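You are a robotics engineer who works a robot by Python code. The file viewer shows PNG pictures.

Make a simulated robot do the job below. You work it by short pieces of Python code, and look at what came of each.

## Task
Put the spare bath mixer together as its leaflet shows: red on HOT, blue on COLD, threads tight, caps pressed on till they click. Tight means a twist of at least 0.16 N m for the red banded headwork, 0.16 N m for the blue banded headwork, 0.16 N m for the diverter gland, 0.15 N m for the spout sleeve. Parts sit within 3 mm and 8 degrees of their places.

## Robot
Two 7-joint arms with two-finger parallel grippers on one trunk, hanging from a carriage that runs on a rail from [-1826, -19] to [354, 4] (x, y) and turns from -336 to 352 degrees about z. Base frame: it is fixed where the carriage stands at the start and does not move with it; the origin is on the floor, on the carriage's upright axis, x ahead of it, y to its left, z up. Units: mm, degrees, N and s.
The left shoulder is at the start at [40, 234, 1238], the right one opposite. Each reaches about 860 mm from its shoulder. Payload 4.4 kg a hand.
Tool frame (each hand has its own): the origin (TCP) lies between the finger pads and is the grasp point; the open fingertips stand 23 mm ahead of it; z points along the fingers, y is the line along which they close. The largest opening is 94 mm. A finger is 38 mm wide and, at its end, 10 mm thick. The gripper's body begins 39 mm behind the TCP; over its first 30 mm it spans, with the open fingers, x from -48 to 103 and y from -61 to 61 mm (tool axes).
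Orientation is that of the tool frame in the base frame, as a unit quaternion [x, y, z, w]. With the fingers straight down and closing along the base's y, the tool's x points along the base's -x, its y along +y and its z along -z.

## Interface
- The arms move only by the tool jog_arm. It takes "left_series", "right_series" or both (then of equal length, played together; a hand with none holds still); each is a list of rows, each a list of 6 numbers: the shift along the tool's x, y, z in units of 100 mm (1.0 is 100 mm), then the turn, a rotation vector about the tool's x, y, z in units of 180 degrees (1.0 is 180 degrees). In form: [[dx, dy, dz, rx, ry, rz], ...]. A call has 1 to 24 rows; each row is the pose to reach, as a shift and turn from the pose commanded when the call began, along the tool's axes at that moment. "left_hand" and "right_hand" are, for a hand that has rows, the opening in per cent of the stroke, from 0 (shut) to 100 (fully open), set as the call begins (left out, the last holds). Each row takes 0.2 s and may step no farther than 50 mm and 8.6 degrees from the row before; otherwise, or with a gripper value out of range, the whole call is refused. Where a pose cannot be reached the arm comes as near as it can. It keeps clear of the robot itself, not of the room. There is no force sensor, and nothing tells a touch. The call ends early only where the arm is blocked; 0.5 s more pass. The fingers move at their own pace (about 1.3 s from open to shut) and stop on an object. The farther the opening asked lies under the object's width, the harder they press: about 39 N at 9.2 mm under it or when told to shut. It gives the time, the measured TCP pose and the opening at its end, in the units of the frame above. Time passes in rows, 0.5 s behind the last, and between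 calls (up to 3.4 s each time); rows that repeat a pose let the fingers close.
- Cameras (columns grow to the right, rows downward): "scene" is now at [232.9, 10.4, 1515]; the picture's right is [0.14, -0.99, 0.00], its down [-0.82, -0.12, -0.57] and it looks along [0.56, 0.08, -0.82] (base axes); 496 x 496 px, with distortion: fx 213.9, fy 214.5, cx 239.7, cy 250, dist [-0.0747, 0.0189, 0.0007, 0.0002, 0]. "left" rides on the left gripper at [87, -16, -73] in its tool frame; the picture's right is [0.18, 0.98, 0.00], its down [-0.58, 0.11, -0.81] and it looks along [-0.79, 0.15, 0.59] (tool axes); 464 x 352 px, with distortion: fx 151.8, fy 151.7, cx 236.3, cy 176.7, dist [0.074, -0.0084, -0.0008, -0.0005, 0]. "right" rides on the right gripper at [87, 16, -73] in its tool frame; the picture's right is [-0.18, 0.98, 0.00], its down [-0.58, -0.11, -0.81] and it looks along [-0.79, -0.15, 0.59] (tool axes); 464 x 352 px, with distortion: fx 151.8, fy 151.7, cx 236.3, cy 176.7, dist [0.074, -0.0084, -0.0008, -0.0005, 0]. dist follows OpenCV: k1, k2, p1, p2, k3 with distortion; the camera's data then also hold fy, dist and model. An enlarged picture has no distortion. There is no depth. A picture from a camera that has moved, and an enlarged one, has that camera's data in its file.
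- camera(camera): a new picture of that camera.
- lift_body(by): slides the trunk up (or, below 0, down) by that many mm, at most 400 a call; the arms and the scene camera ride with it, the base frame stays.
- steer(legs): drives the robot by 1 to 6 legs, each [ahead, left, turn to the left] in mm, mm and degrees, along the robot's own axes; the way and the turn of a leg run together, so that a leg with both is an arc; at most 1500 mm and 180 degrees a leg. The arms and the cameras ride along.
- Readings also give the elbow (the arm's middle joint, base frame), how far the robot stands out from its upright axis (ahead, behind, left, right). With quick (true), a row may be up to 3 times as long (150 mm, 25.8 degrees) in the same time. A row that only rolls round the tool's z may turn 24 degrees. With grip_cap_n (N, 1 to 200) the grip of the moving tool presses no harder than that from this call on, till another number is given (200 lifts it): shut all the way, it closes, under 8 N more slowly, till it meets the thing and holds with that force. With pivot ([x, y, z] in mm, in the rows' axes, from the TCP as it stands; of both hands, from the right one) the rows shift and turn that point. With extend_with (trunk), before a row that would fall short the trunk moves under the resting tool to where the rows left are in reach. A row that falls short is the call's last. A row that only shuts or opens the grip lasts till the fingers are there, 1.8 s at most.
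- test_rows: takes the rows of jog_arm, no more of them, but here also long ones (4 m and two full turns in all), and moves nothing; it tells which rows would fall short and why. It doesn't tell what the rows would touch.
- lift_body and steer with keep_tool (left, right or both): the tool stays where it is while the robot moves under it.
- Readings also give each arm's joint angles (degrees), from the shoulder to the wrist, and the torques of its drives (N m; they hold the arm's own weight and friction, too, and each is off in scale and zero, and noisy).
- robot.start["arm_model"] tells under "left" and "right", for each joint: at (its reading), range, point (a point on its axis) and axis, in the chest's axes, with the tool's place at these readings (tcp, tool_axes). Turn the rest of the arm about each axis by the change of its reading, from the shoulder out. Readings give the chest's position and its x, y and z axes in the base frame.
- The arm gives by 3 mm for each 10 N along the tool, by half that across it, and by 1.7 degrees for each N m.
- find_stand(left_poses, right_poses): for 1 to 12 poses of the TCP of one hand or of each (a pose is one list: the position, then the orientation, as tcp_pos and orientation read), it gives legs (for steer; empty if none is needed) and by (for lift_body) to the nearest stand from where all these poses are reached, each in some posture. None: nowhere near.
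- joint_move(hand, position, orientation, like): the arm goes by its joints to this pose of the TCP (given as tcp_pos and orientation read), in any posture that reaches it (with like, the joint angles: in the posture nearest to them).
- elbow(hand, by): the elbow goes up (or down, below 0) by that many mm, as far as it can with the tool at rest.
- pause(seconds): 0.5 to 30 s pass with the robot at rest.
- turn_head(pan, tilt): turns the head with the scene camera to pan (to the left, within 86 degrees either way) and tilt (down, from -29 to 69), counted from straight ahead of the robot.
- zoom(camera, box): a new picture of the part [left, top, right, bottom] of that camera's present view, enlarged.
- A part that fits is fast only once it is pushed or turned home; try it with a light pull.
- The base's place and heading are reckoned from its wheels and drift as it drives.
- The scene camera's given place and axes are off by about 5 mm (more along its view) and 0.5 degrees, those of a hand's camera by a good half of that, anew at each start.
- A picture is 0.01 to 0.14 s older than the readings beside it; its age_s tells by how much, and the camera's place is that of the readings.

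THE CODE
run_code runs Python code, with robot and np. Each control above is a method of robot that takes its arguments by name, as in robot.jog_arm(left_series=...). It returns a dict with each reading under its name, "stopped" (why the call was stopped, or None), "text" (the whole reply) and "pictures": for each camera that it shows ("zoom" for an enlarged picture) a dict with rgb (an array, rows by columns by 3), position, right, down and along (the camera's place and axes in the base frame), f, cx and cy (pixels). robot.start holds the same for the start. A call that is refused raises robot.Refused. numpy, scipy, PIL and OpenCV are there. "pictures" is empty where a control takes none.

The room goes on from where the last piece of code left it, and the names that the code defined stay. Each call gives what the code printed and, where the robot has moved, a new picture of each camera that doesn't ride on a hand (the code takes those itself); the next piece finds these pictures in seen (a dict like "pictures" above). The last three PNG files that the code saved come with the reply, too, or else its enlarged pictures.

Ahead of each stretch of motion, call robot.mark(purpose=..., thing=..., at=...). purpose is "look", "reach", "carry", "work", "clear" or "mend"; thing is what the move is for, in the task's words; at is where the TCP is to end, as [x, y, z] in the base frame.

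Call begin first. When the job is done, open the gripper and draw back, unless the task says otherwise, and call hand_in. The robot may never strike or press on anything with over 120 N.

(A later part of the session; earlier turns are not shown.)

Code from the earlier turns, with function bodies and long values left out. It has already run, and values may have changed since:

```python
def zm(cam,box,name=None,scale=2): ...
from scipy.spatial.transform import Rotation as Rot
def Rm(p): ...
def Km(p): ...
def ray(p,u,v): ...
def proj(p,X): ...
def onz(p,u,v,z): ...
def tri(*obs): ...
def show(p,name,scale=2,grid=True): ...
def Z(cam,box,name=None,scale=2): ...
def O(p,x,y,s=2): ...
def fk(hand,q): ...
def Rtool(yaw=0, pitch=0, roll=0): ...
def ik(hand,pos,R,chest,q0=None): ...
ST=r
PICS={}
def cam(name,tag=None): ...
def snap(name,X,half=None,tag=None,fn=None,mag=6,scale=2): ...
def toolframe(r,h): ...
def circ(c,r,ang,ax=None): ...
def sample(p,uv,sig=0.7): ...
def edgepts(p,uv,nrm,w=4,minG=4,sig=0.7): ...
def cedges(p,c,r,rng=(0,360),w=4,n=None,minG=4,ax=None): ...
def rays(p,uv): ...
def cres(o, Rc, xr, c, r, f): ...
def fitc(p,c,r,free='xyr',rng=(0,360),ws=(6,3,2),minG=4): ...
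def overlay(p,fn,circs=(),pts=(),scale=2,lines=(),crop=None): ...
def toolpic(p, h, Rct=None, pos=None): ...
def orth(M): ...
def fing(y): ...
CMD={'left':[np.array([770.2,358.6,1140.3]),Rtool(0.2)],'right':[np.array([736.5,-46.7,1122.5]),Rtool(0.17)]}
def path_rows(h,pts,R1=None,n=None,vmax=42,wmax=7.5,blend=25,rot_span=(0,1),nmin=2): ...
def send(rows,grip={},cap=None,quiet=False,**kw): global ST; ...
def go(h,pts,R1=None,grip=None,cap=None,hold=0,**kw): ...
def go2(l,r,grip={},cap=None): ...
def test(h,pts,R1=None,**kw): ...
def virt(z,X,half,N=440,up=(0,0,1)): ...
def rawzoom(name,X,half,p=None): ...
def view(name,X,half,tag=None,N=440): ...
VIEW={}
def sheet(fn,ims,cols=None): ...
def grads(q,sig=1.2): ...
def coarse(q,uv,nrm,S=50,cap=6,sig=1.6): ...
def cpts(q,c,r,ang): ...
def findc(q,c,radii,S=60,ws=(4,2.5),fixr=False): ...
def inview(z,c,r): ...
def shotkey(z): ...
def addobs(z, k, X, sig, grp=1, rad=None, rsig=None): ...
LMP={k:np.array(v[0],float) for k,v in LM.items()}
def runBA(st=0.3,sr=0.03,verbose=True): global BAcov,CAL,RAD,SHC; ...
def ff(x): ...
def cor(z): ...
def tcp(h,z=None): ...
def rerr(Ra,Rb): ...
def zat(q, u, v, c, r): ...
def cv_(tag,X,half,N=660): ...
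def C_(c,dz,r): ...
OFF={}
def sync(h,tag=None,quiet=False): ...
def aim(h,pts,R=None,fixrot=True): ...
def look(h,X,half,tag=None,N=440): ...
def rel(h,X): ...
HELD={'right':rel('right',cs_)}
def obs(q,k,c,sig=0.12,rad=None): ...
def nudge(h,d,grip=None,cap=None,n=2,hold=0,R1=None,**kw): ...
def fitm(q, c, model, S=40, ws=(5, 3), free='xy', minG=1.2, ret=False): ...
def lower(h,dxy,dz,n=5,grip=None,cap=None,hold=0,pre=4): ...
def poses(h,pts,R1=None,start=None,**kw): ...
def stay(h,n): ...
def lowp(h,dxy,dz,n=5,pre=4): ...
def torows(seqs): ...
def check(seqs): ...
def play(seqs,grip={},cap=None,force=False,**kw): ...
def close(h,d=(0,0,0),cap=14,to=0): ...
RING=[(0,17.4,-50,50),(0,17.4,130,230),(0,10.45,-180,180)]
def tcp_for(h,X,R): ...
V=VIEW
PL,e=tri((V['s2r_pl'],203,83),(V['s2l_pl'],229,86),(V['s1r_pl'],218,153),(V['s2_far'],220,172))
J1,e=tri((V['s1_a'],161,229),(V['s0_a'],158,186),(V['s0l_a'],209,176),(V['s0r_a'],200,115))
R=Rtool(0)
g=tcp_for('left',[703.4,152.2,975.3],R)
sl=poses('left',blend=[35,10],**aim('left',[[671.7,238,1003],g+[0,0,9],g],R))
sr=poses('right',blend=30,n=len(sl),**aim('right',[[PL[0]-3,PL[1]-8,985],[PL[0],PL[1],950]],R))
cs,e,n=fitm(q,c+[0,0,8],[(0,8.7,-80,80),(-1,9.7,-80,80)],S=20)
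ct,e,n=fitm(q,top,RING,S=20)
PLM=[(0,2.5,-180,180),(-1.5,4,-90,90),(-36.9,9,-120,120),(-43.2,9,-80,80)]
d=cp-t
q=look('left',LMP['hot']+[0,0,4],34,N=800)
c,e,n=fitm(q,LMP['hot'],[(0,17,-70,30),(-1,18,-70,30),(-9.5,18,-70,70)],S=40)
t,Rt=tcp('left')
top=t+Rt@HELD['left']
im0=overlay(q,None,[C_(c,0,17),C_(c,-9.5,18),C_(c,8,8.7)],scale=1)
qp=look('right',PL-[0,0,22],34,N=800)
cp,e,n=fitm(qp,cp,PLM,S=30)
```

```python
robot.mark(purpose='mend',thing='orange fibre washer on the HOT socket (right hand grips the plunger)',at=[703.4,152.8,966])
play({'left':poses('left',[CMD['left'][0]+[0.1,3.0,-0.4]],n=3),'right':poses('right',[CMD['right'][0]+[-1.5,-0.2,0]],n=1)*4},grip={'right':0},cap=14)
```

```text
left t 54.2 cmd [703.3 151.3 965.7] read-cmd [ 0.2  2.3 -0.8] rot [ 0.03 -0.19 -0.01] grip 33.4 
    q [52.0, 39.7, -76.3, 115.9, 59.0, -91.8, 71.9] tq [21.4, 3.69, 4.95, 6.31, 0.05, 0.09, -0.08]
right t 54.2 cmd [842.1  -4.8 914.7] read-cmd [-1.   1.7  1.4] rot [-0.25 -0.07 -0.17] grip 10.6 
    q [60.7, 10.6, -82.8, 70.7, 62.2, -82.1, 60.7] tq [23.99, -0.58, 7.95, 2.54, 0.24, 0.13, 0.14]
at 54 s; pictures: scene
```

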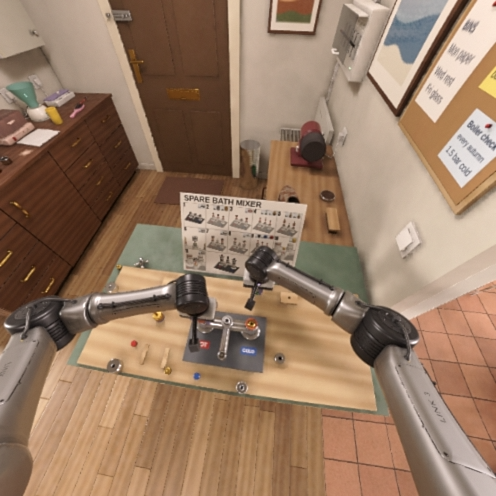

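```python
sync('left','s25_left'); q=look('left',LMP['hot']+[0,0,4],34,N=800)
c,e,n=fitm(q,LMP['hot'],[(0,17,-70,30),(-1,18,-70,30),(-9.5,18,-70,70)],S=40); t,Rt=tcp('left'); top=t+Rt@HELD['left']; print(c,e,top)
sync('right','s25_right'); qp=look('right',PL-[0,0,22],34,N=800); cp,e,n=fitm(qp,cp,PLM,S=30); print(cp,e,n,rel('right',cp)); HELD['right']=rel('right',cp)
sheet('a.png',[q,overlay(qp,None,[C_(cp,m[0],m[1]) for m in PLM],scale=1)])
```

```text
left true [703.71 152.76 966.24] off [0.45 1.46 0.49] rot [ 0.14 -0.05  0.04] tilt [ 0.11 -0.09 -0.07]
[704.74 152.35 941.73] 0.63 [704.68 153.12 946.25]
right true [839.62  -5.16 914.24] off [-2.43 -0.39 -0.42] rot [-0.27 -0.09 -0.14] tilt [-0.25  0.09 -0.19]
[839.54  -4.67 912.18] 0.8 312 [0.08 0.5  2.06]
at 54 s; pictures: a.png
```

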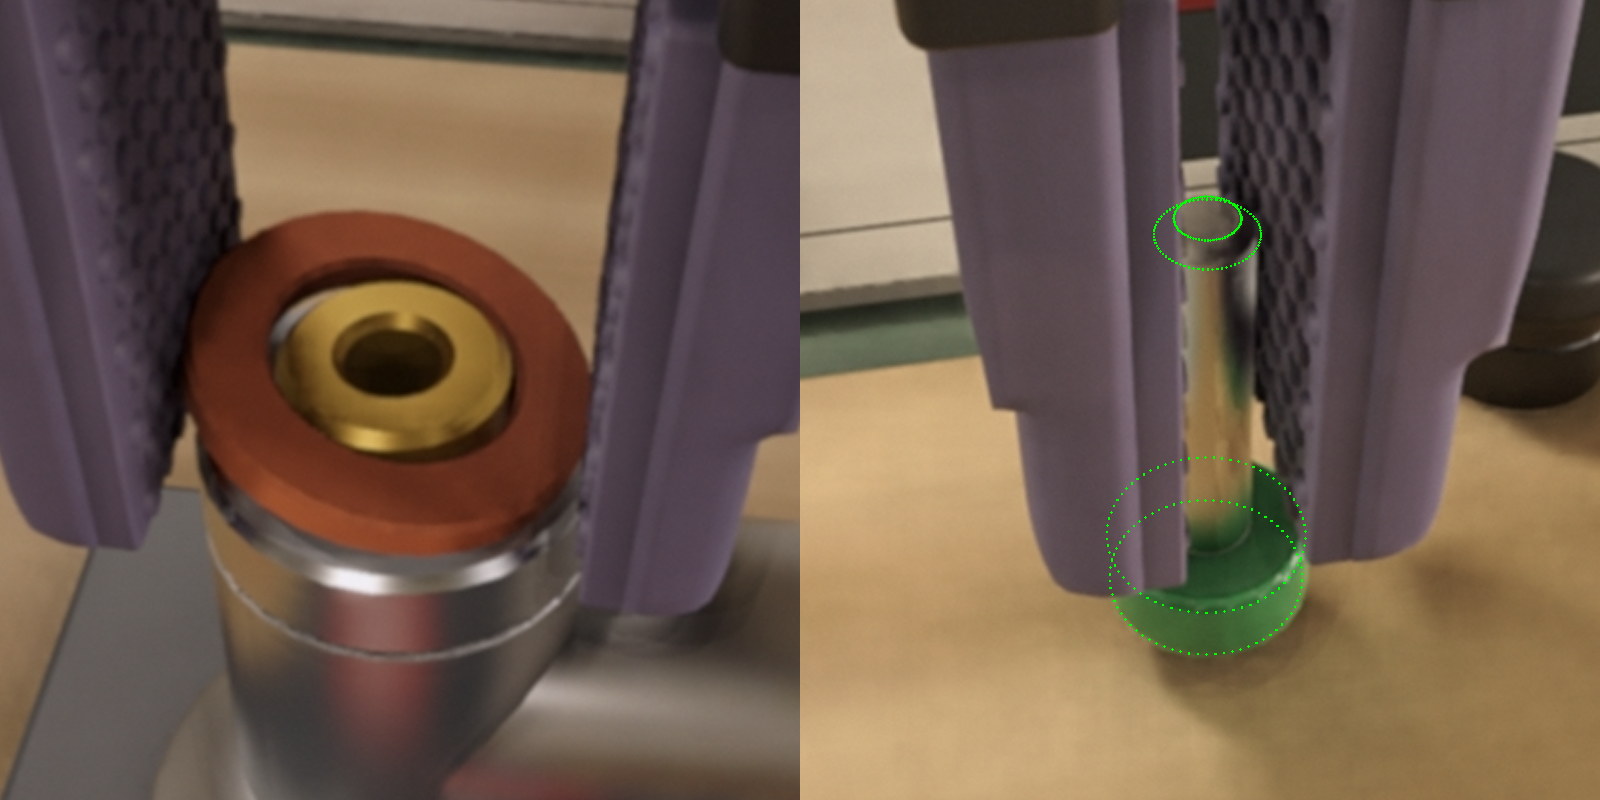

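```python
robot.mark(purpose='clear',thing='orange fibre washer',at=[703.4,152.8,966])
play({'left':stay('left',1)},grip={'left':42})
sync('left','s26_left'); q=look('left',LMP['hot']+[0,0,4],34,N=800)
sync('right','s26_right'); qp=look('right',PL-[0,0,22],34,N=800); cp,e,n=fitm(qp,cp,PLM[:1]+[(-36.9,9,20,120),(-43.2,9,-60,80)],S=20); print(cp,e,n,rel('right',cp),ST['right_grip_width']); HELD['right']=rel('right',cp)
sheet('a.png',[q,overlay(qp,None,[C_(cp,m[0],m[1]) for m in PLM],scale=1)])
```

```text
left t 55.1 cmd [703.3 151.3 965.7] read-cmd [ 0.2  2.3 -0.8] rot [ 0.03 -0.19 -0.01] grip 42.2 
    q [52.0, 39.7, -76.3, 115.9, 59.0, -91.8, 71.9] tq [21.15, 3.89, 4.98, 6.58, 0.06, 0.12, -0.08]
left true [703.7  152.76 966.13] off [0.44 1.47 0.39] rot [ 0.14 -0.05  0.04] tilt [ 0.11 -0.09 -0.07]
right true [839.72  -5.28 914.14] off [-2.33 -0.5  -0.52] rot [-0.27 -0.09 -0.14] tilt [-0.25  0.09 -0.2 ]
[839.49  -4.81 912.18] 0.87 190 [0.23 0.48 1.96] 7.3
at 55 s; pictures: scene, a.png
```

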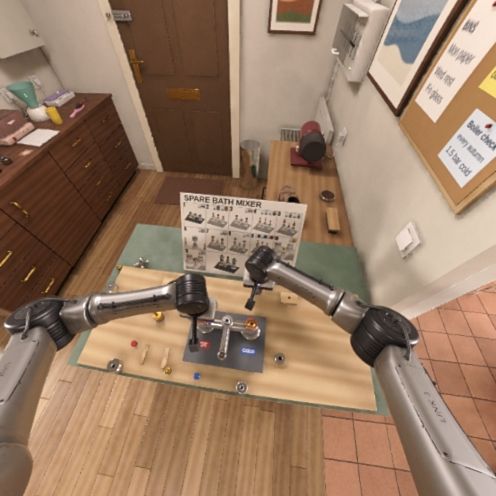

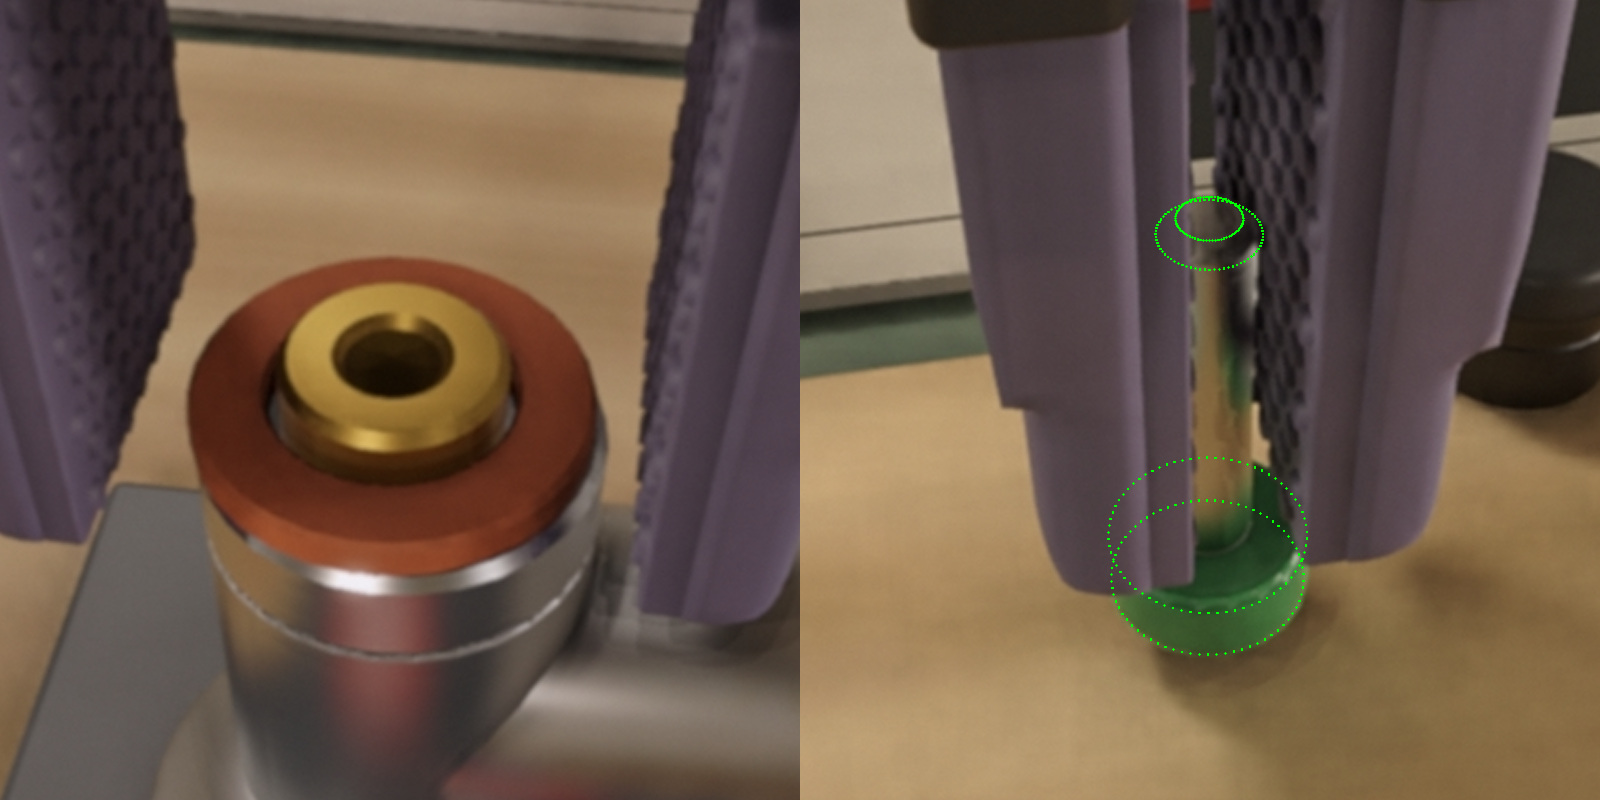

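```python
OFF['left']=(np.array([-0.3,1.2,0]),Rot.from_rotvec(np.radians([.1,0.0,.1])).as_matrix()); OFF['right']=(np.array([-1.0,0.,0]),Rot.from_rotvec(np.radians([-.15,-.1,-.2])).as_matrix())
def settle(seq,dz=3.,n=2):
    # end a path with n slow, purely vertical rows
    p,R=seq[-1]; return seq+[(p-[0,0,dz*(k+1)/n],R) for k in range(n)]
def toward(h,pts,R,dz=3.,**kw):
    pts=[np.array(p,float) for p in pts]; pts[-1]=pts[-1]+[0,0,dz]; return settle(poses(h,**aim(h,pts,R),**kw),dz)
robot.mark(purpose='carry',thing='diverter plunger to the spring (left hand reaches for a jumper)',at=[704,77,1017])
R=Rtool(0)
sl=toward('left',[[703.5,152.5,998],[600,215,990],[549,233,950],[547.7,233.1,920]],R,blend=[16,40,16])
g=tcp_for('right',[704.3,77,1015.5],R)
sr=toward('right',[[839.7,-5,1028],g+[0,0,11],g],R,blend=[45,10])
print(len(sl),len(sr))
play({'left':sl,'right':stay('right',1)+sr},grip={'left':31})
sync('left','s27_left'); sync('right','s27_right')
qj=look('left',J1-[0,0,12],34,'s27l_j1',800)
t,Rt=tcp('right'); top=t+Rt@HELD['right']
q=look('right',LMP['mid']+[0,0,25],40,'s27r_mid',800)
c,e,n=fitm(q,LMP['mid'],[(0,17,-85,85),(-9.5,18,-70,70)]); print('mid',c,e,n)
cs,e,n=fitm(q,c+[0,0,9.7],[(0,9.05,-100,100),(0,6.2,-100,100)],S=20); print('spring',cs,e,n,'plunger',top)
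sheet('a.png',[overlay(qj,None,[C_(J1,0,2),C_(J1,-9.2,8.5)],scale=1),overlay(q,None,[C_(top,m[0],m[1]) for m in PLM]+[C_(c,0,17),C_(cs,0,9.05)],scale=1)])
```

```text
10 11
left t 58.3 cmd [548.  231.9 920. ] read-cmd [-1.   1.  -0.2] rot [ 0.1  -0.11  0.1 ] grip 36.2 
    q [36.8, 59.2, -82.8, 136.8, 43.1, -83.3, 78.5] tq [12.05, 9.27, 3.02, 8.48, 0.04, 0.09, -0.09]
right t 58.3 cmd [ 705.5   76.5 1017.5] read-cmd [-1.2  1.8 -0.5] rot [ 0.08 -0.21  0.03] grip 7.3 
    q [63.9, 7.4, -83.1, 99.3, 64.8, -96.7, 88.6] tq [21.61, -1.08, 9.17, 2.7, 0.26, 0.13, 0.14]
left true [548.12 234.8  921.24] off [0.12 2.9  1.24] rot [ 0.08 -0.11  0.1 ] tilt [-0.02 -0.11 -0.  ]
right true [ 704.51   76.83 1015.99] off [-1.02  0.31 -1.47] rot [ 0.23 -0.11  0.07] tilt [ 0.38 -0.01  0.27]
mid [703.87  77.54 941.72] 0.99 130
spring [702.9   77.63 951.42] 0.62 179 plunger [ 704.28   77.32 1014.03]
at 58 s; pictures: scene, a.png
```

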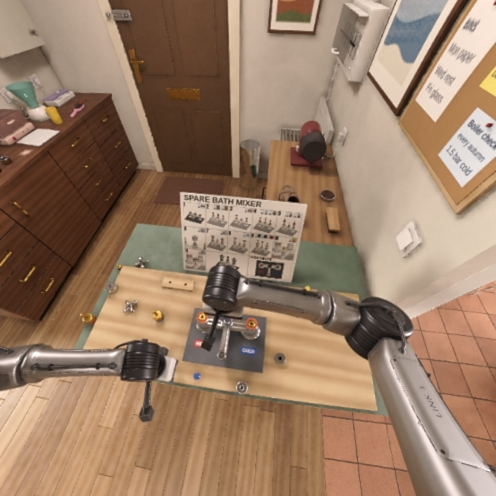

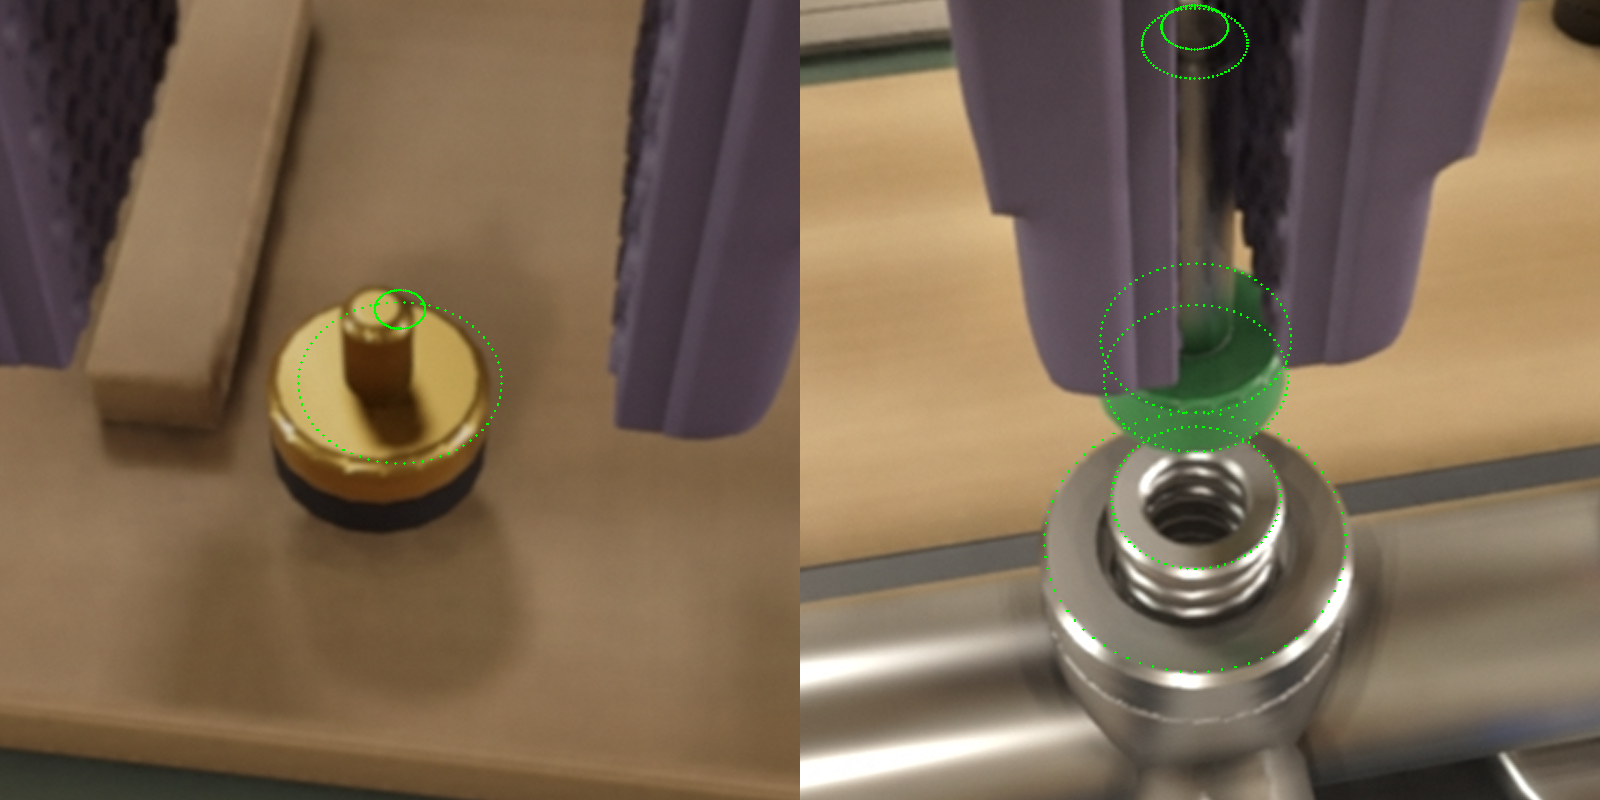

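```python
cam('scene','s27_scene'); q2=look('scene',[703.4,152.3,945],30,'s27_hot',660)
q3=look('right',[703.4,152.3,945],30,'s27r_hot',660)
JM=[(0,2,-180,180),(-9.2,8.5,-150,150),(-10.2,9.5,-90,90),(-18.5,9.5,-80,80)]
cj,e,n=fitm(qj,J1,JM[1:3],S=40); print(cj,e,n,rel('left',cj))
print('disc bottom front',zat(qj,380,531,cj,9.4),'brass/black',zat(qj,380,501,cj,9.4),'pin base',zat(qj,378,402,cj,3),'tip',zat(qj,378,309,cj,0.01))
b=onz(qj,160,425,860.4); print('strip bottom',b); o,d=ray(qj,160,380); print('strip top',o+d*(b[0]-o[0])/d[0]); print(onz(qj,218,425,860.4))
sheet('a.png',[q2,q3,overlay(virt(qj['src'],cj-[0,0,12],20,660),None,[C_(cj,m[0],m[1]) for m in JM],scale=1)])
```

```text
[548.1  235.02 887.9 ] 0.87 168 [ 0.08  0.23 33.34]
disc bottom front 868.905793207193 brass/black 873.5191775716753 pin base 878.6922635683575 tip 887.0981014927814
strip bottom [553.28 256.86 860.4 ]
strip top [553.28 256.05 867.56]
[554.   251.38 860.4 ]
at 58 s; pictures: a.png
```

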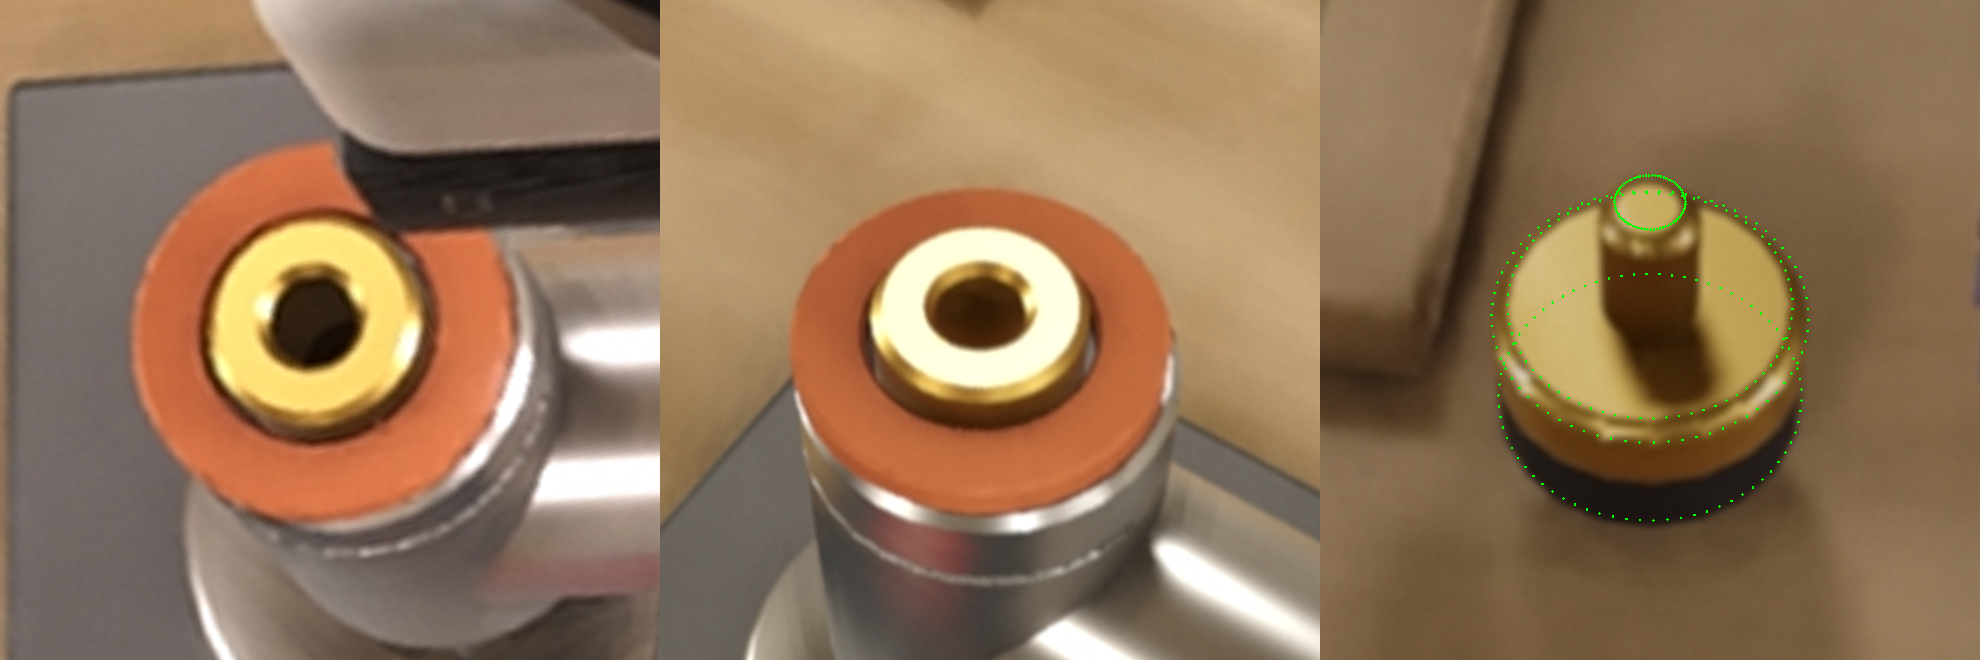

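```python
JM=[(0,2,-180,180),(-8.9,8.5,-150,150),(-9.9,9.45,-90,90),(-18.4,9.4,-80,80)]; J1[2]=887.6
robot.mark(purpose='carry',thing='diverter plunger into the spring (left hand to the jumper)',at=[703.9,77,996.5])
play({'left':lowp('left',[0,0.4],-27.0,6,pre=8),'right':lowp('right',[-0.6,-0.1],-19.8,6,pre=5)},grip={'left':31})
sync('left','s28_left'); sync('right','s28_right')
qj=look('left',J1-[0,0,12],26,'s28l_j1',800); cj,e,n=fitm(qj,np.r_[cj[:2],J1[2]],JM,S=40); print(cj,e,n,rel('left',cj),fitm(qj,cj,JM,S=0,free='xyz'))
t,Rt=tcp('right'); top=t+Rt@HELD['right']; print(top)
q=look('right',LMP['mid']+[0,0,15],32,'s28r_mid',800)
c,e,n=fitm(q,LMP['mid'],[(0,17,-85,85),(-9.5,18,-70,70)]); print('mid',c,e,n)
sheet('a.png',[overlay(qj,None,[C_(cj,m[0],m[1]) for m in JM],scale=1),overlay(q,None,[C_(top,m[0],m[1]) for m in PLM]+[C_(c,0,17)],scale=1)])
```

```text
left t 59.8 cmd [548.  232.3 893. ] read-cmd [0.6 2.2 0.1] rot [ 0.1  -0.11  0.1 ] grip 30.9 
    q [34.6, 58.1, -83.8, 133.1, 40.3, -80.4, 77.4] tq [11.97, 9.19, 2.97, 8.81, -0.02, 0.15, -0.07]
right t 59.8 cmd [704.9  76.4 997.7] read-cmd [-0.   0.4  0.6] rot [ 0.08 -0.21  0.03] grip 7.3 
    q [62.4, 7.6, -84.2, 98.2, 63.1, -95.1, 87.8] tq [20.01, -0.42, 7.94, 2.47, 0.05, 0.33, 0.1]
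left true [547.71 233.75 894.02] off [-0.29  1.45  1.02] rot [ 0.04 -0.17  0.03] tilt [-0.06 -0.17 -0.07]
right true [704.2   74.89 999.33] off [-0.73 -1.53  1.66] rot [ 0.17 -0.06 -0.04] tilt [0.32 0.04 0.16]
[547.49 233.2  887.6 ] 0.82 306 [ 0.24 -0.55  6.42] (array([548.06, 233.33, 886.94]), 0.58, 330)
[703.97  75.38 997.37]
mid [704.4   76.1  941.72] 0.74 145
at 60 s; pictures: scene, a.png
```

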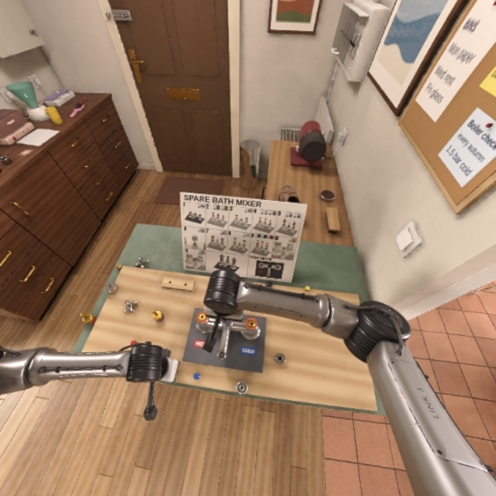

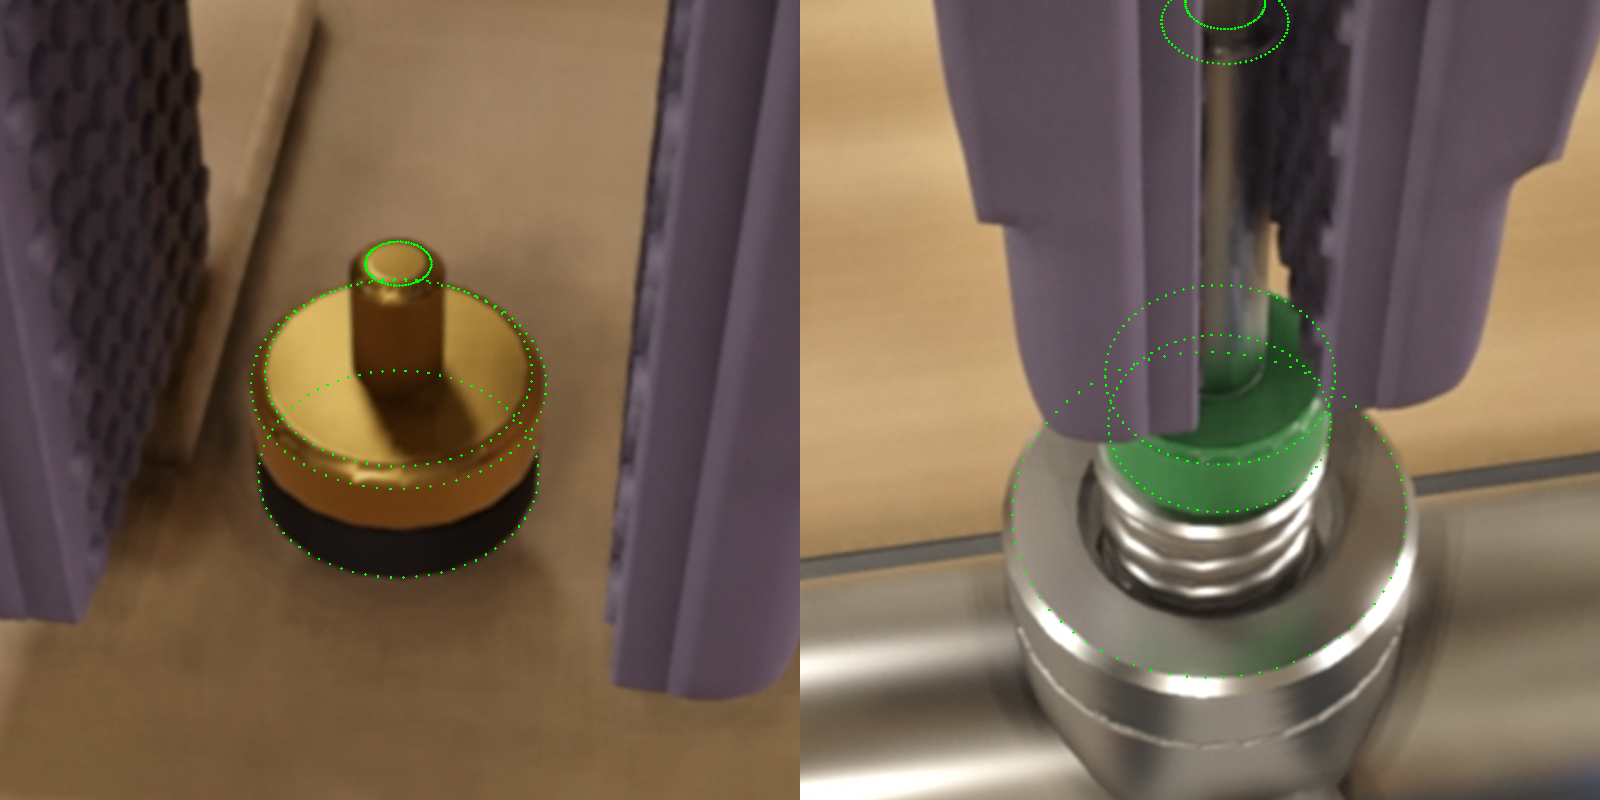

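```python
print('spring top front',zat(q,412,523,c,9.05))
robot.mark(purpose='carry',thing='diverter plunger onto the spring (left hand grips the jumper)',at=[704.2,76,996])
play({'left':poses('left',[CMD['left'][0]+[0,-0.5,0]],n=1)*4,'right':poses('right',[CMD['right'][0]+[0.3,0.5,-1.8]],n=2)},grip={'left':0},cap=14)
sync('left','s29_left'); sync('right','s29_right')
qj=look('left',J1-[0,0,12],26,'s29l_j1',800); JM2=[JM[0],(-8.9,8.5,-50,50),(-9.9,9.45,-50,50),(-18.4,9.4,-50,50)]; cj,e,n=fitm(qj,cj,JM2,S=30); print(cj,e,n,rel('left',cj)); HELD['left']=rel('left',cj)
t,Rt=tcp('right'); top=t+Rt@HELD['right']; print(top)
q=look('right',LMP['mid']+[0,0,15],32,'s29r_mid',800)
c,e,n=fitm(q,LMP['mid'],[(0,17,-85,85),(-9.5,18,-70,70)]); print('mid',c,e,n)
sheet('a.png',[overlay(qj,None,[C_(cj,m[0],m[1]) for m in JM],scale=1),q])
```

```text
spring top front 952.1649897199302
left t 61.8 cmd [548.  231.8 893. ] read-cmd [1.  1.2 0.3] rot [ 0.1  -0.11  0.1 ] grip 18.2 
    q [34.6, 57.9, -83.7, 133.1, 40.3, -80.6, 77.5] tq [12.56, 9.15, 2.95, 8.36, -0.03, 0.12, -0.08]
right t 61.8 cmd [705.2  76.9 995.9] read-cmd [-0.   0.1  2.3] rot [ 0.08 -0.1   0.03] grip 7.3 
    q [62.4, 7.5, -84.1, 98.0, 63.2, -95.2, 87.7] tq [19.15, -0.75, 6.77, 1.68, 0.0, 0.42, 0.2]
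left true [549.15 233.79 893.93] off [1.15 1.99 0.93] rot [-0.02 -0.13  0.05] tilt [-0.12 -0.13 -0.05]
right true [704.39  74.98 999.3 ] off [-0.84 -1.94  3.44] rot [ 0.14  0.03 -0.02] tilt [0.29 0.13 0.18]
[548.  234.3 887.6] 0.87 223 [1.16 0.52 6.33]
[704.16  75.47 997.34]
mid [704.42  76.1  941.72] 0.88 144
at 62 s; pictures: scene, a.png
```

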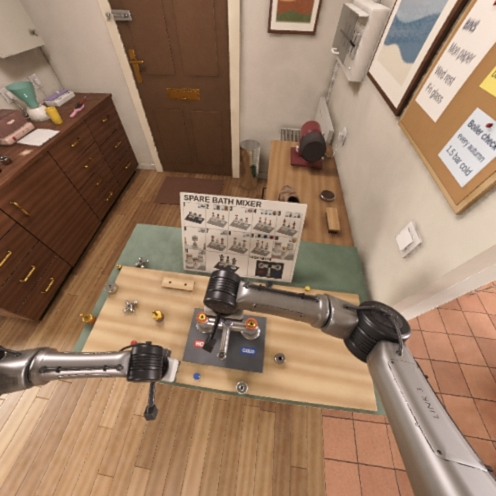

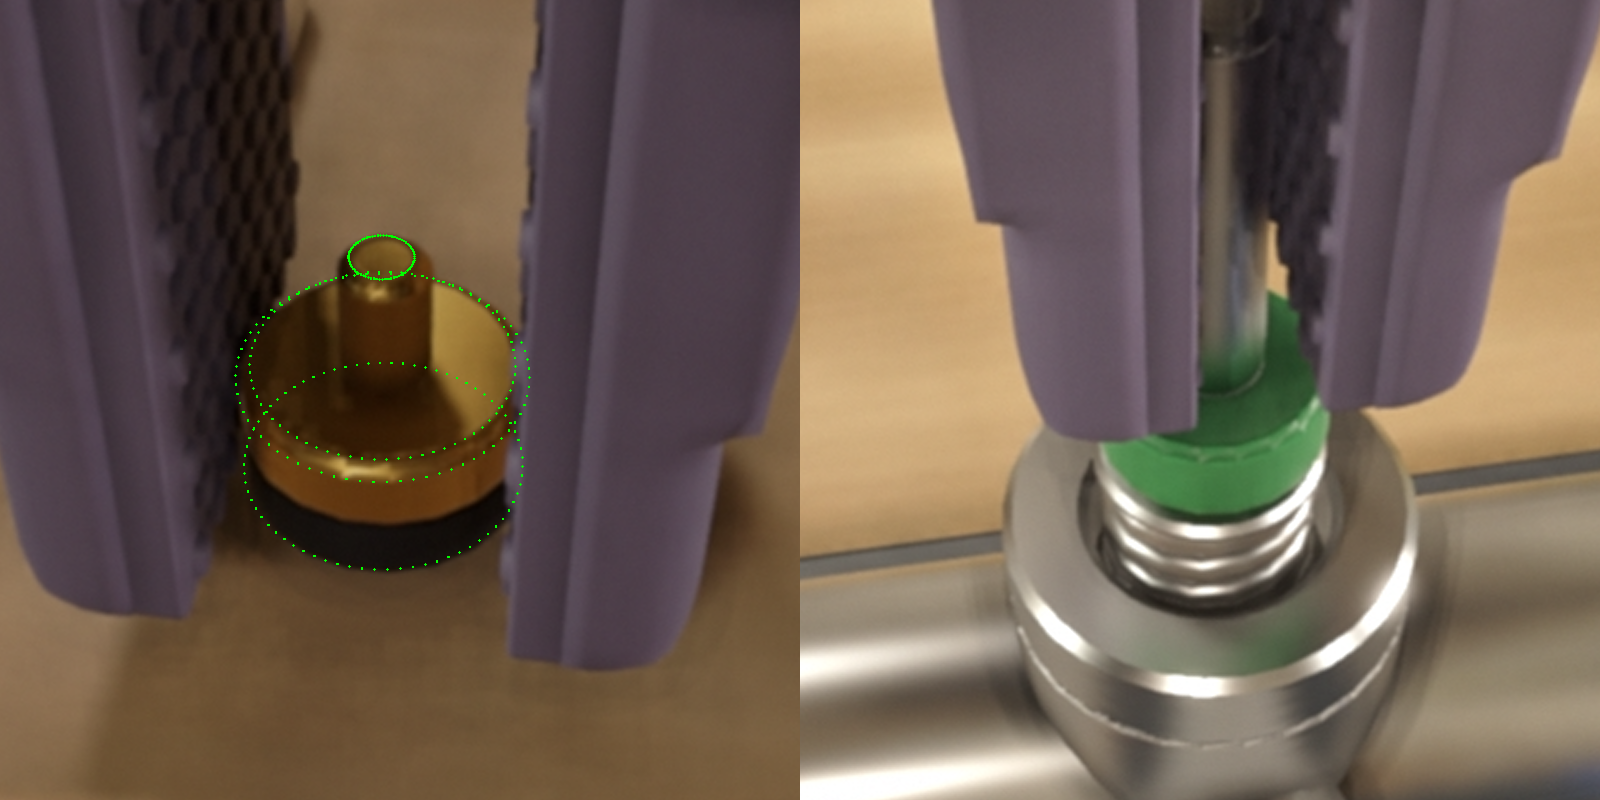

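```python
OFF['left']=(np.array([0.3,1.2,0]),Rot.from_rotvec(np.radians([.1,-0.05,.1])).as_matrix()); OFF['right']=(np.array([-1.0,-0.5,0]),Rot.from_rotvec(np.radians([0,-.1,0])).as_matrix())
robot.mark(purpose='carry',thing='brass jumper to the COLD seat (right hand draws back from the plunger)',at=[706,2,995])
R=Rtool(0)
sr=stay('right',3)+poses('right',blend=22,**aim('right',[[704,76,1040],[610,-210,1020]],R))
g=tcp_for('left',[704.8,2.3,950+12+27.2],R)
sl=toward('left',[[549,233,950],[600,150,1005],[645,10,1008],g+[0,0,10],g],R,blend=[25,50,40,10])
print(len(sl),len(sr))
play({'left':stay('left',5)+sl,'right':sr},grip={'right':48})
sync('left','s30_left'); t,Rt=tcp('left'); top=t+Rt@HELD['left']
q=look('left',LMP['cold']+[0,0,22],34,'s30l_cold',800)
c,e,n=fitm(q,LMP['cold'],[(-1,18,-60,60),(-9.5,18,-70,70)]); print('cold',c,e,n)
SEAT=[(0,8.7,-110,110),(0,5.0,-110,110),(-1,9.7,-80,80)]
cs,e,n=fitm(q,c+[0,0,8],SEAT,S=25); print('seat',cs,e,n,fitm(q,cs,SEAT,S=0,free='xyz'))
ct,e,n=fitm(q,top,JM2,S=20); print('jumper',top,ct,e,'need',c[:2]-ct[:2],cs[:2]-ct[:2])
cam('scene','s30_scene'); q2=look('scene',[704,110,960],70,'s30_mid',800)
sheet('a.png',[overlay(q,None,[C_(ct,m[0],m[1]) for m in JM]+[C_(c,-9.5,18),C_(cs,0,8.7),C_(cs,0,5)],scale=1),look('left',[704,77,970],40,'s30l_mid',800)])
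```

```text
14 14
left t 66.9 cmd [705.7   0.6 995.5] read-cmd [-0.3  1.5  0.1] rot [ 0.1  -0.16  0.1 ] grip 18.2 
    q [58.3, 17.6, -79.8, 106.8, 60.7, -98.0, 84.0] tq [23.41, -1.36, 5.21, 6.53, -0.03, 0.19, -0.09]
right t 66.9 cmd [ 611.  -209.5 1020. ] read-cmd [1.1 0.8 0. ] rot [0.11 0.13 0.23] grip 47.6 
    q [56.5, 56.3, -80.6, 138.2, 64.1, -90.9, 79.9] tq [14.39, 5.82, 6.93, 2.21, 0.22, 0.22, 0.19]
left true [704.33   3.28 995.7 ] off [-1.33  2.7   0.18] rot [ 0.06 -0.14 -0.03] tilt [-0.04 -0.09 -0.13]
cold [704.44   3.3  941.72] 0.79 102
seat [704.78   3.82 949.72] 0.71 258 (array([703.22,   3.63, 952.  ]), 0.53, 264)
jumper [703.18   3.8  989.37] [703.08   3.45 989.37] 0.89 need [ 1.36 -0.16] [1.7  0.37]
at 67 s; pictures: scene, a.png
```

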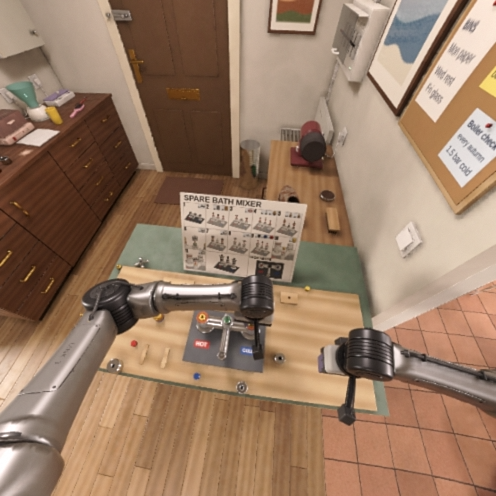

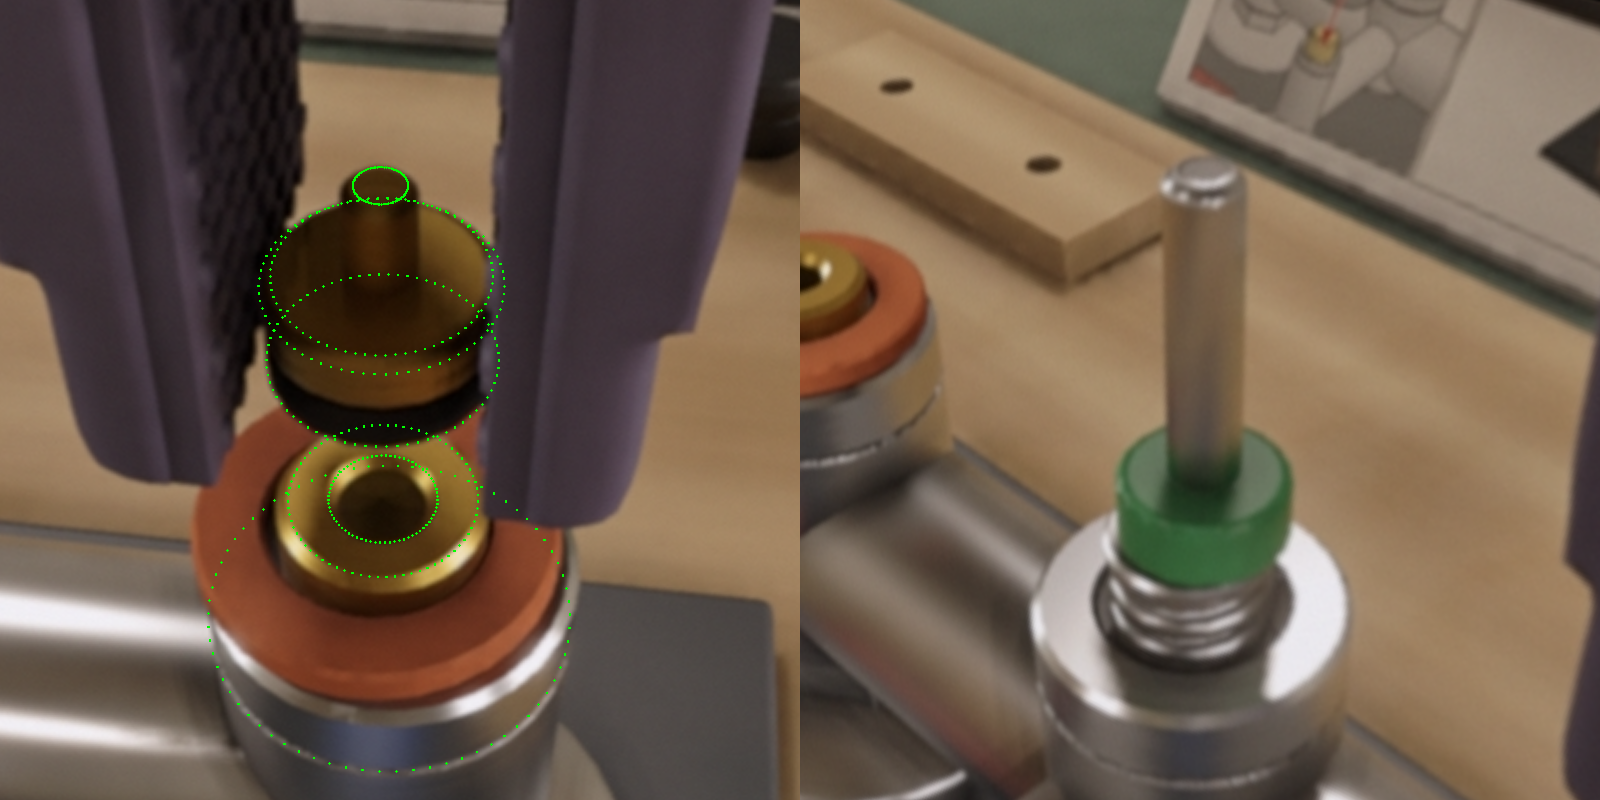

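```python
robot.mark(purpose='carry',thing='brass jumper into the COLD seat',at=[705.6,3.4,975])
play({'left':lowp('left',[1.1,0.2],-20.6,6,pre=5)})
sync('left','s31_left'); t,Rt=tcp('left'); top=t+Rt@HELD['left']; print(top)
q=look('left',LMP['cold']+[0,0,14],30,'s31l_cold',800)
c,e,n=fitm(q,LMP['cold'],[(-1,18,-60,60),(-9.5,18,-70,70)]); print('cold',c,e,n)
sheet('a.png',[overlay(q,None,[C_(top,m[0],m[1]) for m in JM]+[C_(c,-9.5,18)],scale=1)])
```

```text
left t 68.4 cmd [706.8   0.8 974.9] read-cmd [-0.1  1.4  1.3] rot [ 0.1  -0.16  0.1 ] grip 18.2 
    q [56.8, 17.4, -80.8, 104.6, 58.8, -96.0, 82.6] tq [21.88, -0.69, 4.52, 6.07, -0.05, 0.12, -0.03]
left true [707.88   2.49 974.14] off [ 1.11  1.71 -0.79] rot [ 0.1  -0.09 -0.06] tilt [ 0.   -0.04 -0.16]
[706.72   3.01 967.81]
cold [704.73   3.23 941.72] 0.98 107
at 68 s; pictures: scene, a.png
```

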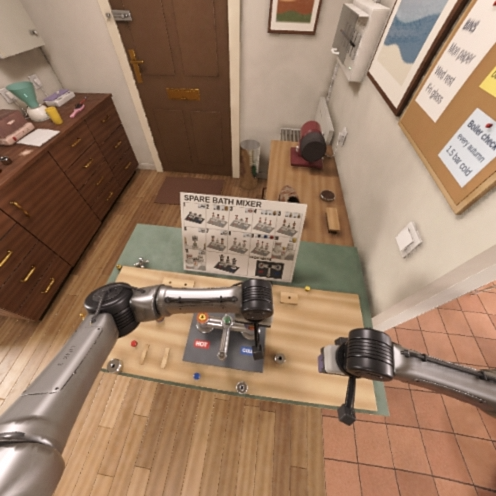

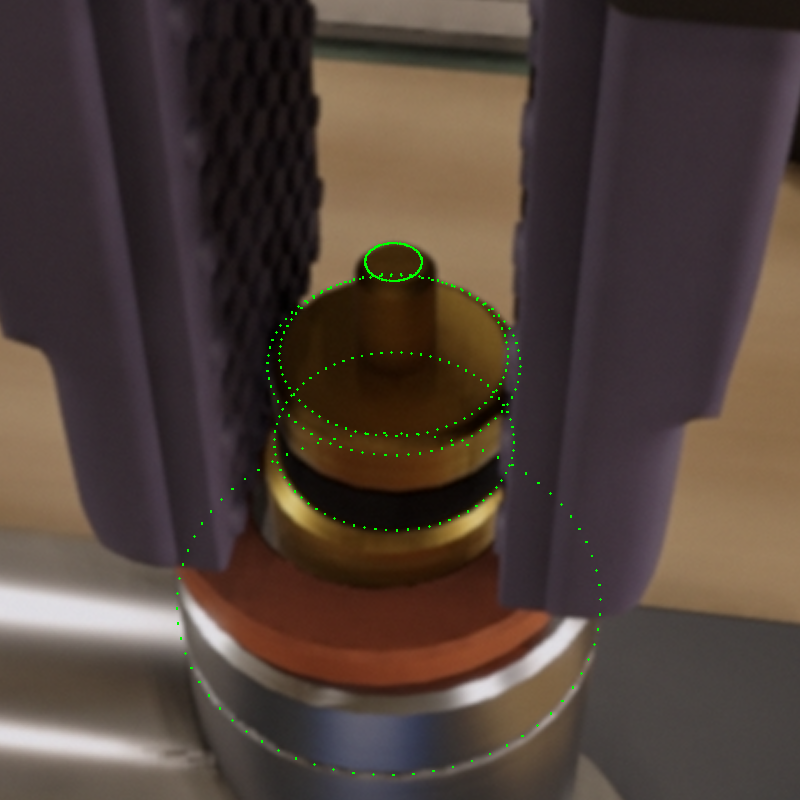

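```python
cam('scene','s31_scene'); look('scene',[860,545,865],60,'s31_j2')
ims=[]
for t in ('s31_j2','s0_b','s1l_far','s1_b'):
    q=cv_(t,[868,548,868],30,440); VIEW[t]=q; ims.append(q)
look('scene',[650,555,885],60,'s31_red')
for t in ('s31_red','s2l_red','s1_a','s2l_blue'):
    q=cv_(t,[650,555,885] if 'red' in t else [703,316,890],45,440); VIEW[t]=q; ims.append(q)
sheet('a.png',ims,4)
```

```text
at 68 s; pictures: a.png
```

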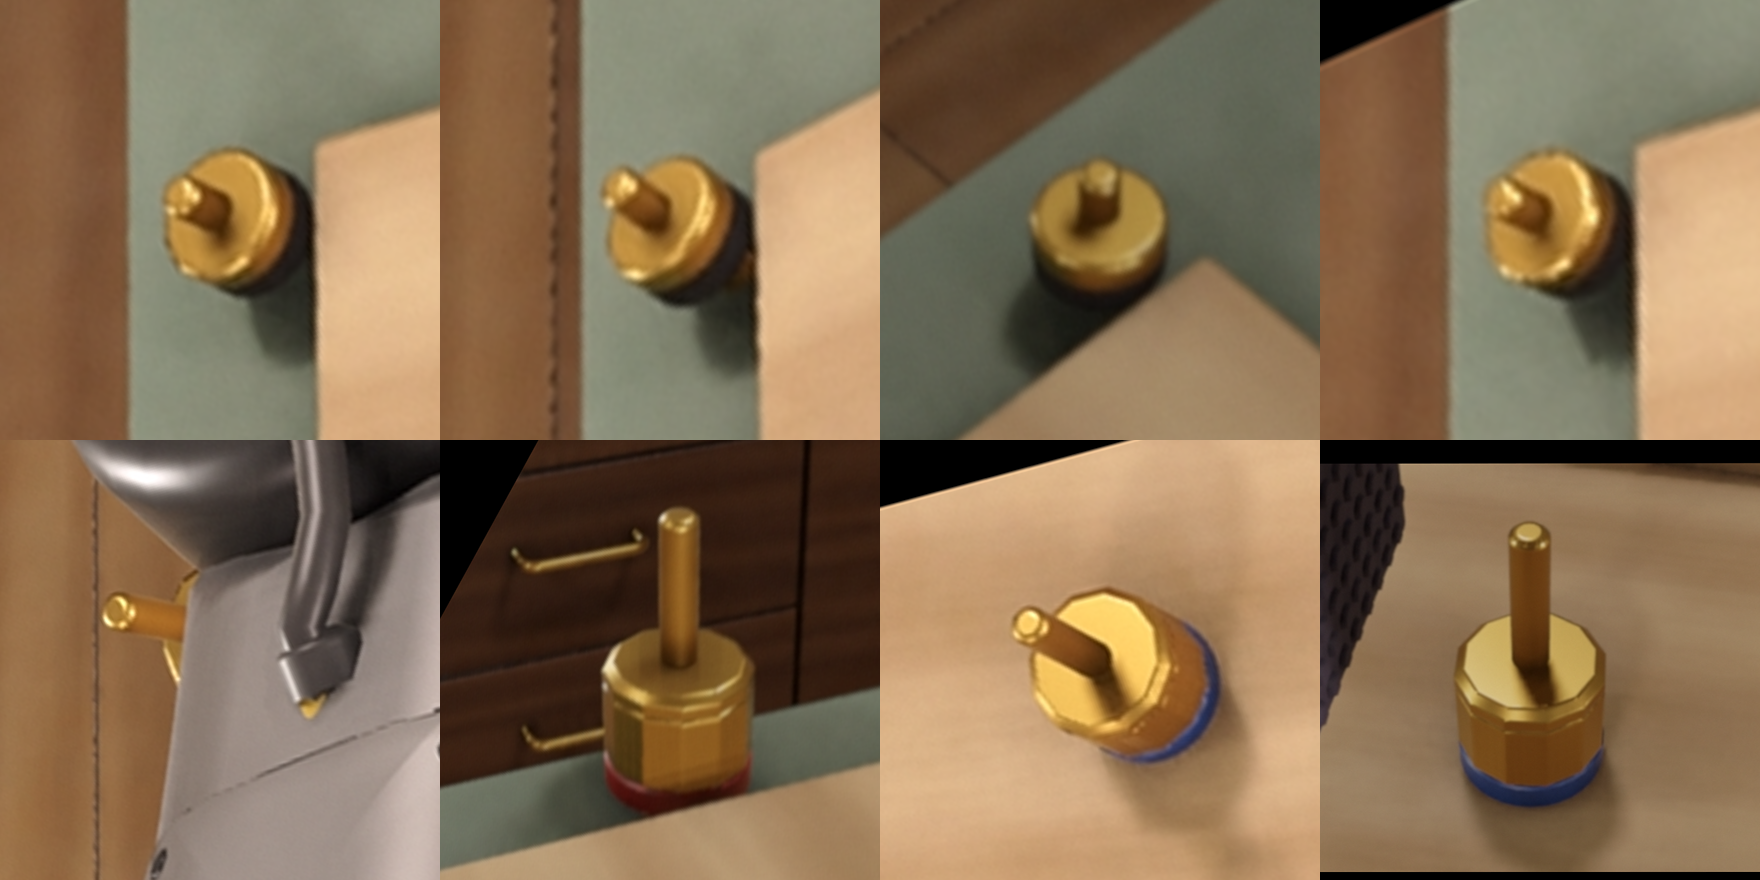

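```python
J2,e=tri((V['s31_j2'],181,192),(V['s0_b'],180,186),(V['s1l_far'],222,177),(cv_('s1_b',[868,548,868],30,440),183,194)); print('J2 tip',J2,e)
print('board corner',tri((V['s31_j2'],317,144),(V['s0_b'],316,156),(V['s1l_far'],327,259),(V['s1_b'],317,147)))
RED,e=tri((V['s31_red'],118,170),(V['s2l_red'],239,76)); print('red tip',RED,e)
BLU,e=tri((V['s1_a'],149,185),(V['s2l_blue'],210,92)); print('blue tip',BLU,e)
qb=V['s2l_blue']; print('blue: spindle base',zat(qb,211,227,BLU,4),'top front',zat(qb,211,268,BLU,14),'band top',zat(qb,211,345,BLU,15.3),'bottom',zat(qb,211,366,BLU,15.3), 'width',(1605-1456)*45/220)
qb=V['s2l_red']; print('red: spindle base',zat(qb,239,228,RED,4),'band top',zat(qb,239,345,RED,15.3))
```

```text
J2 tip [869.54 548.74 875.56] [0.32, 0.1, 0.37, 0.11]
board corner (array([879.25, 538.01, 859.1 ]), [0.29, 0.12, 0.2, 0.13])
red tip [656.26 558.3  914.8 ] [0.77, 0.77]
blue tip [703.05 317.38 923.39] [0.49, 0.49]
blue: spindle base 891.6965524343095 top front 890.652837694553 band top 867.527761312966 bottom 860.1164980851213 width 30.477272727272727
red: spindle base 882.0823005089645 band top 860.6015316909371
at 68 s; pictures: none, as the robot has not moved
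```

```python
OFF['left']=(np.array([0.,1.5,0]),Rot.from_rotvec(np.radians([.1,-0.05,.05])).as_matrix())
robot.mark(purpose='reach',thing='second brass jumper',at=[869.5,548.7,908])
R=Rtool(0)
sl=stay('left',2)+toward('left',[[706,3,1045],[750,170,1040],[868,545,960],[869.5,548.7,908]],R,blend=[25,60,30],vmax=47)
print(len(sl))
play({'left':sl},grip={'left':32})
sync('left','s32_left')
qj=look('left',J2-[0,0,12],30,'s32l_j2',800); cj,e,n=fitm(qj,J2,JM,S=60); print(cj,e,n,rel('left',cj),fitm(qj,cj,JM,S=0,free='xyz'))
cam('scene','s32_scene'); q2=look('scene',[704,76,955],105,'s32_mix',800)
sheet('a.png',[overlay(qj,None,[C_(cj,m[0],m[1]) for m in JM],scale=1),q2])
```

```text
22
left t 73.7 cmd [869.5 547.2 908. ] read-cmd [-0.9  3.4 -1.4] rot [-0.01  0.29 -0.06] grip 32.3 
    q [57.8, 47.7, -70.8, 45.2, 78.6, -71.8, -4.6] tq [25.09, 10.07, 3.79, 3.11, 0.03, 0.16, -0.06]
left true [868.51 549.   907.96] off [-0.99  1.8  -0.04] rot [ 0.03  0.27 -0.1 ] tilt [-0.07  0.32 -0.15]
[869.12 548.88 875.56] 0.81 331 [-0.78 -0.08 32.4 ] (array([868.67, 548.79, 876.14]), 0.83, 336)
at 74 s; pictures: scene, a.png
```

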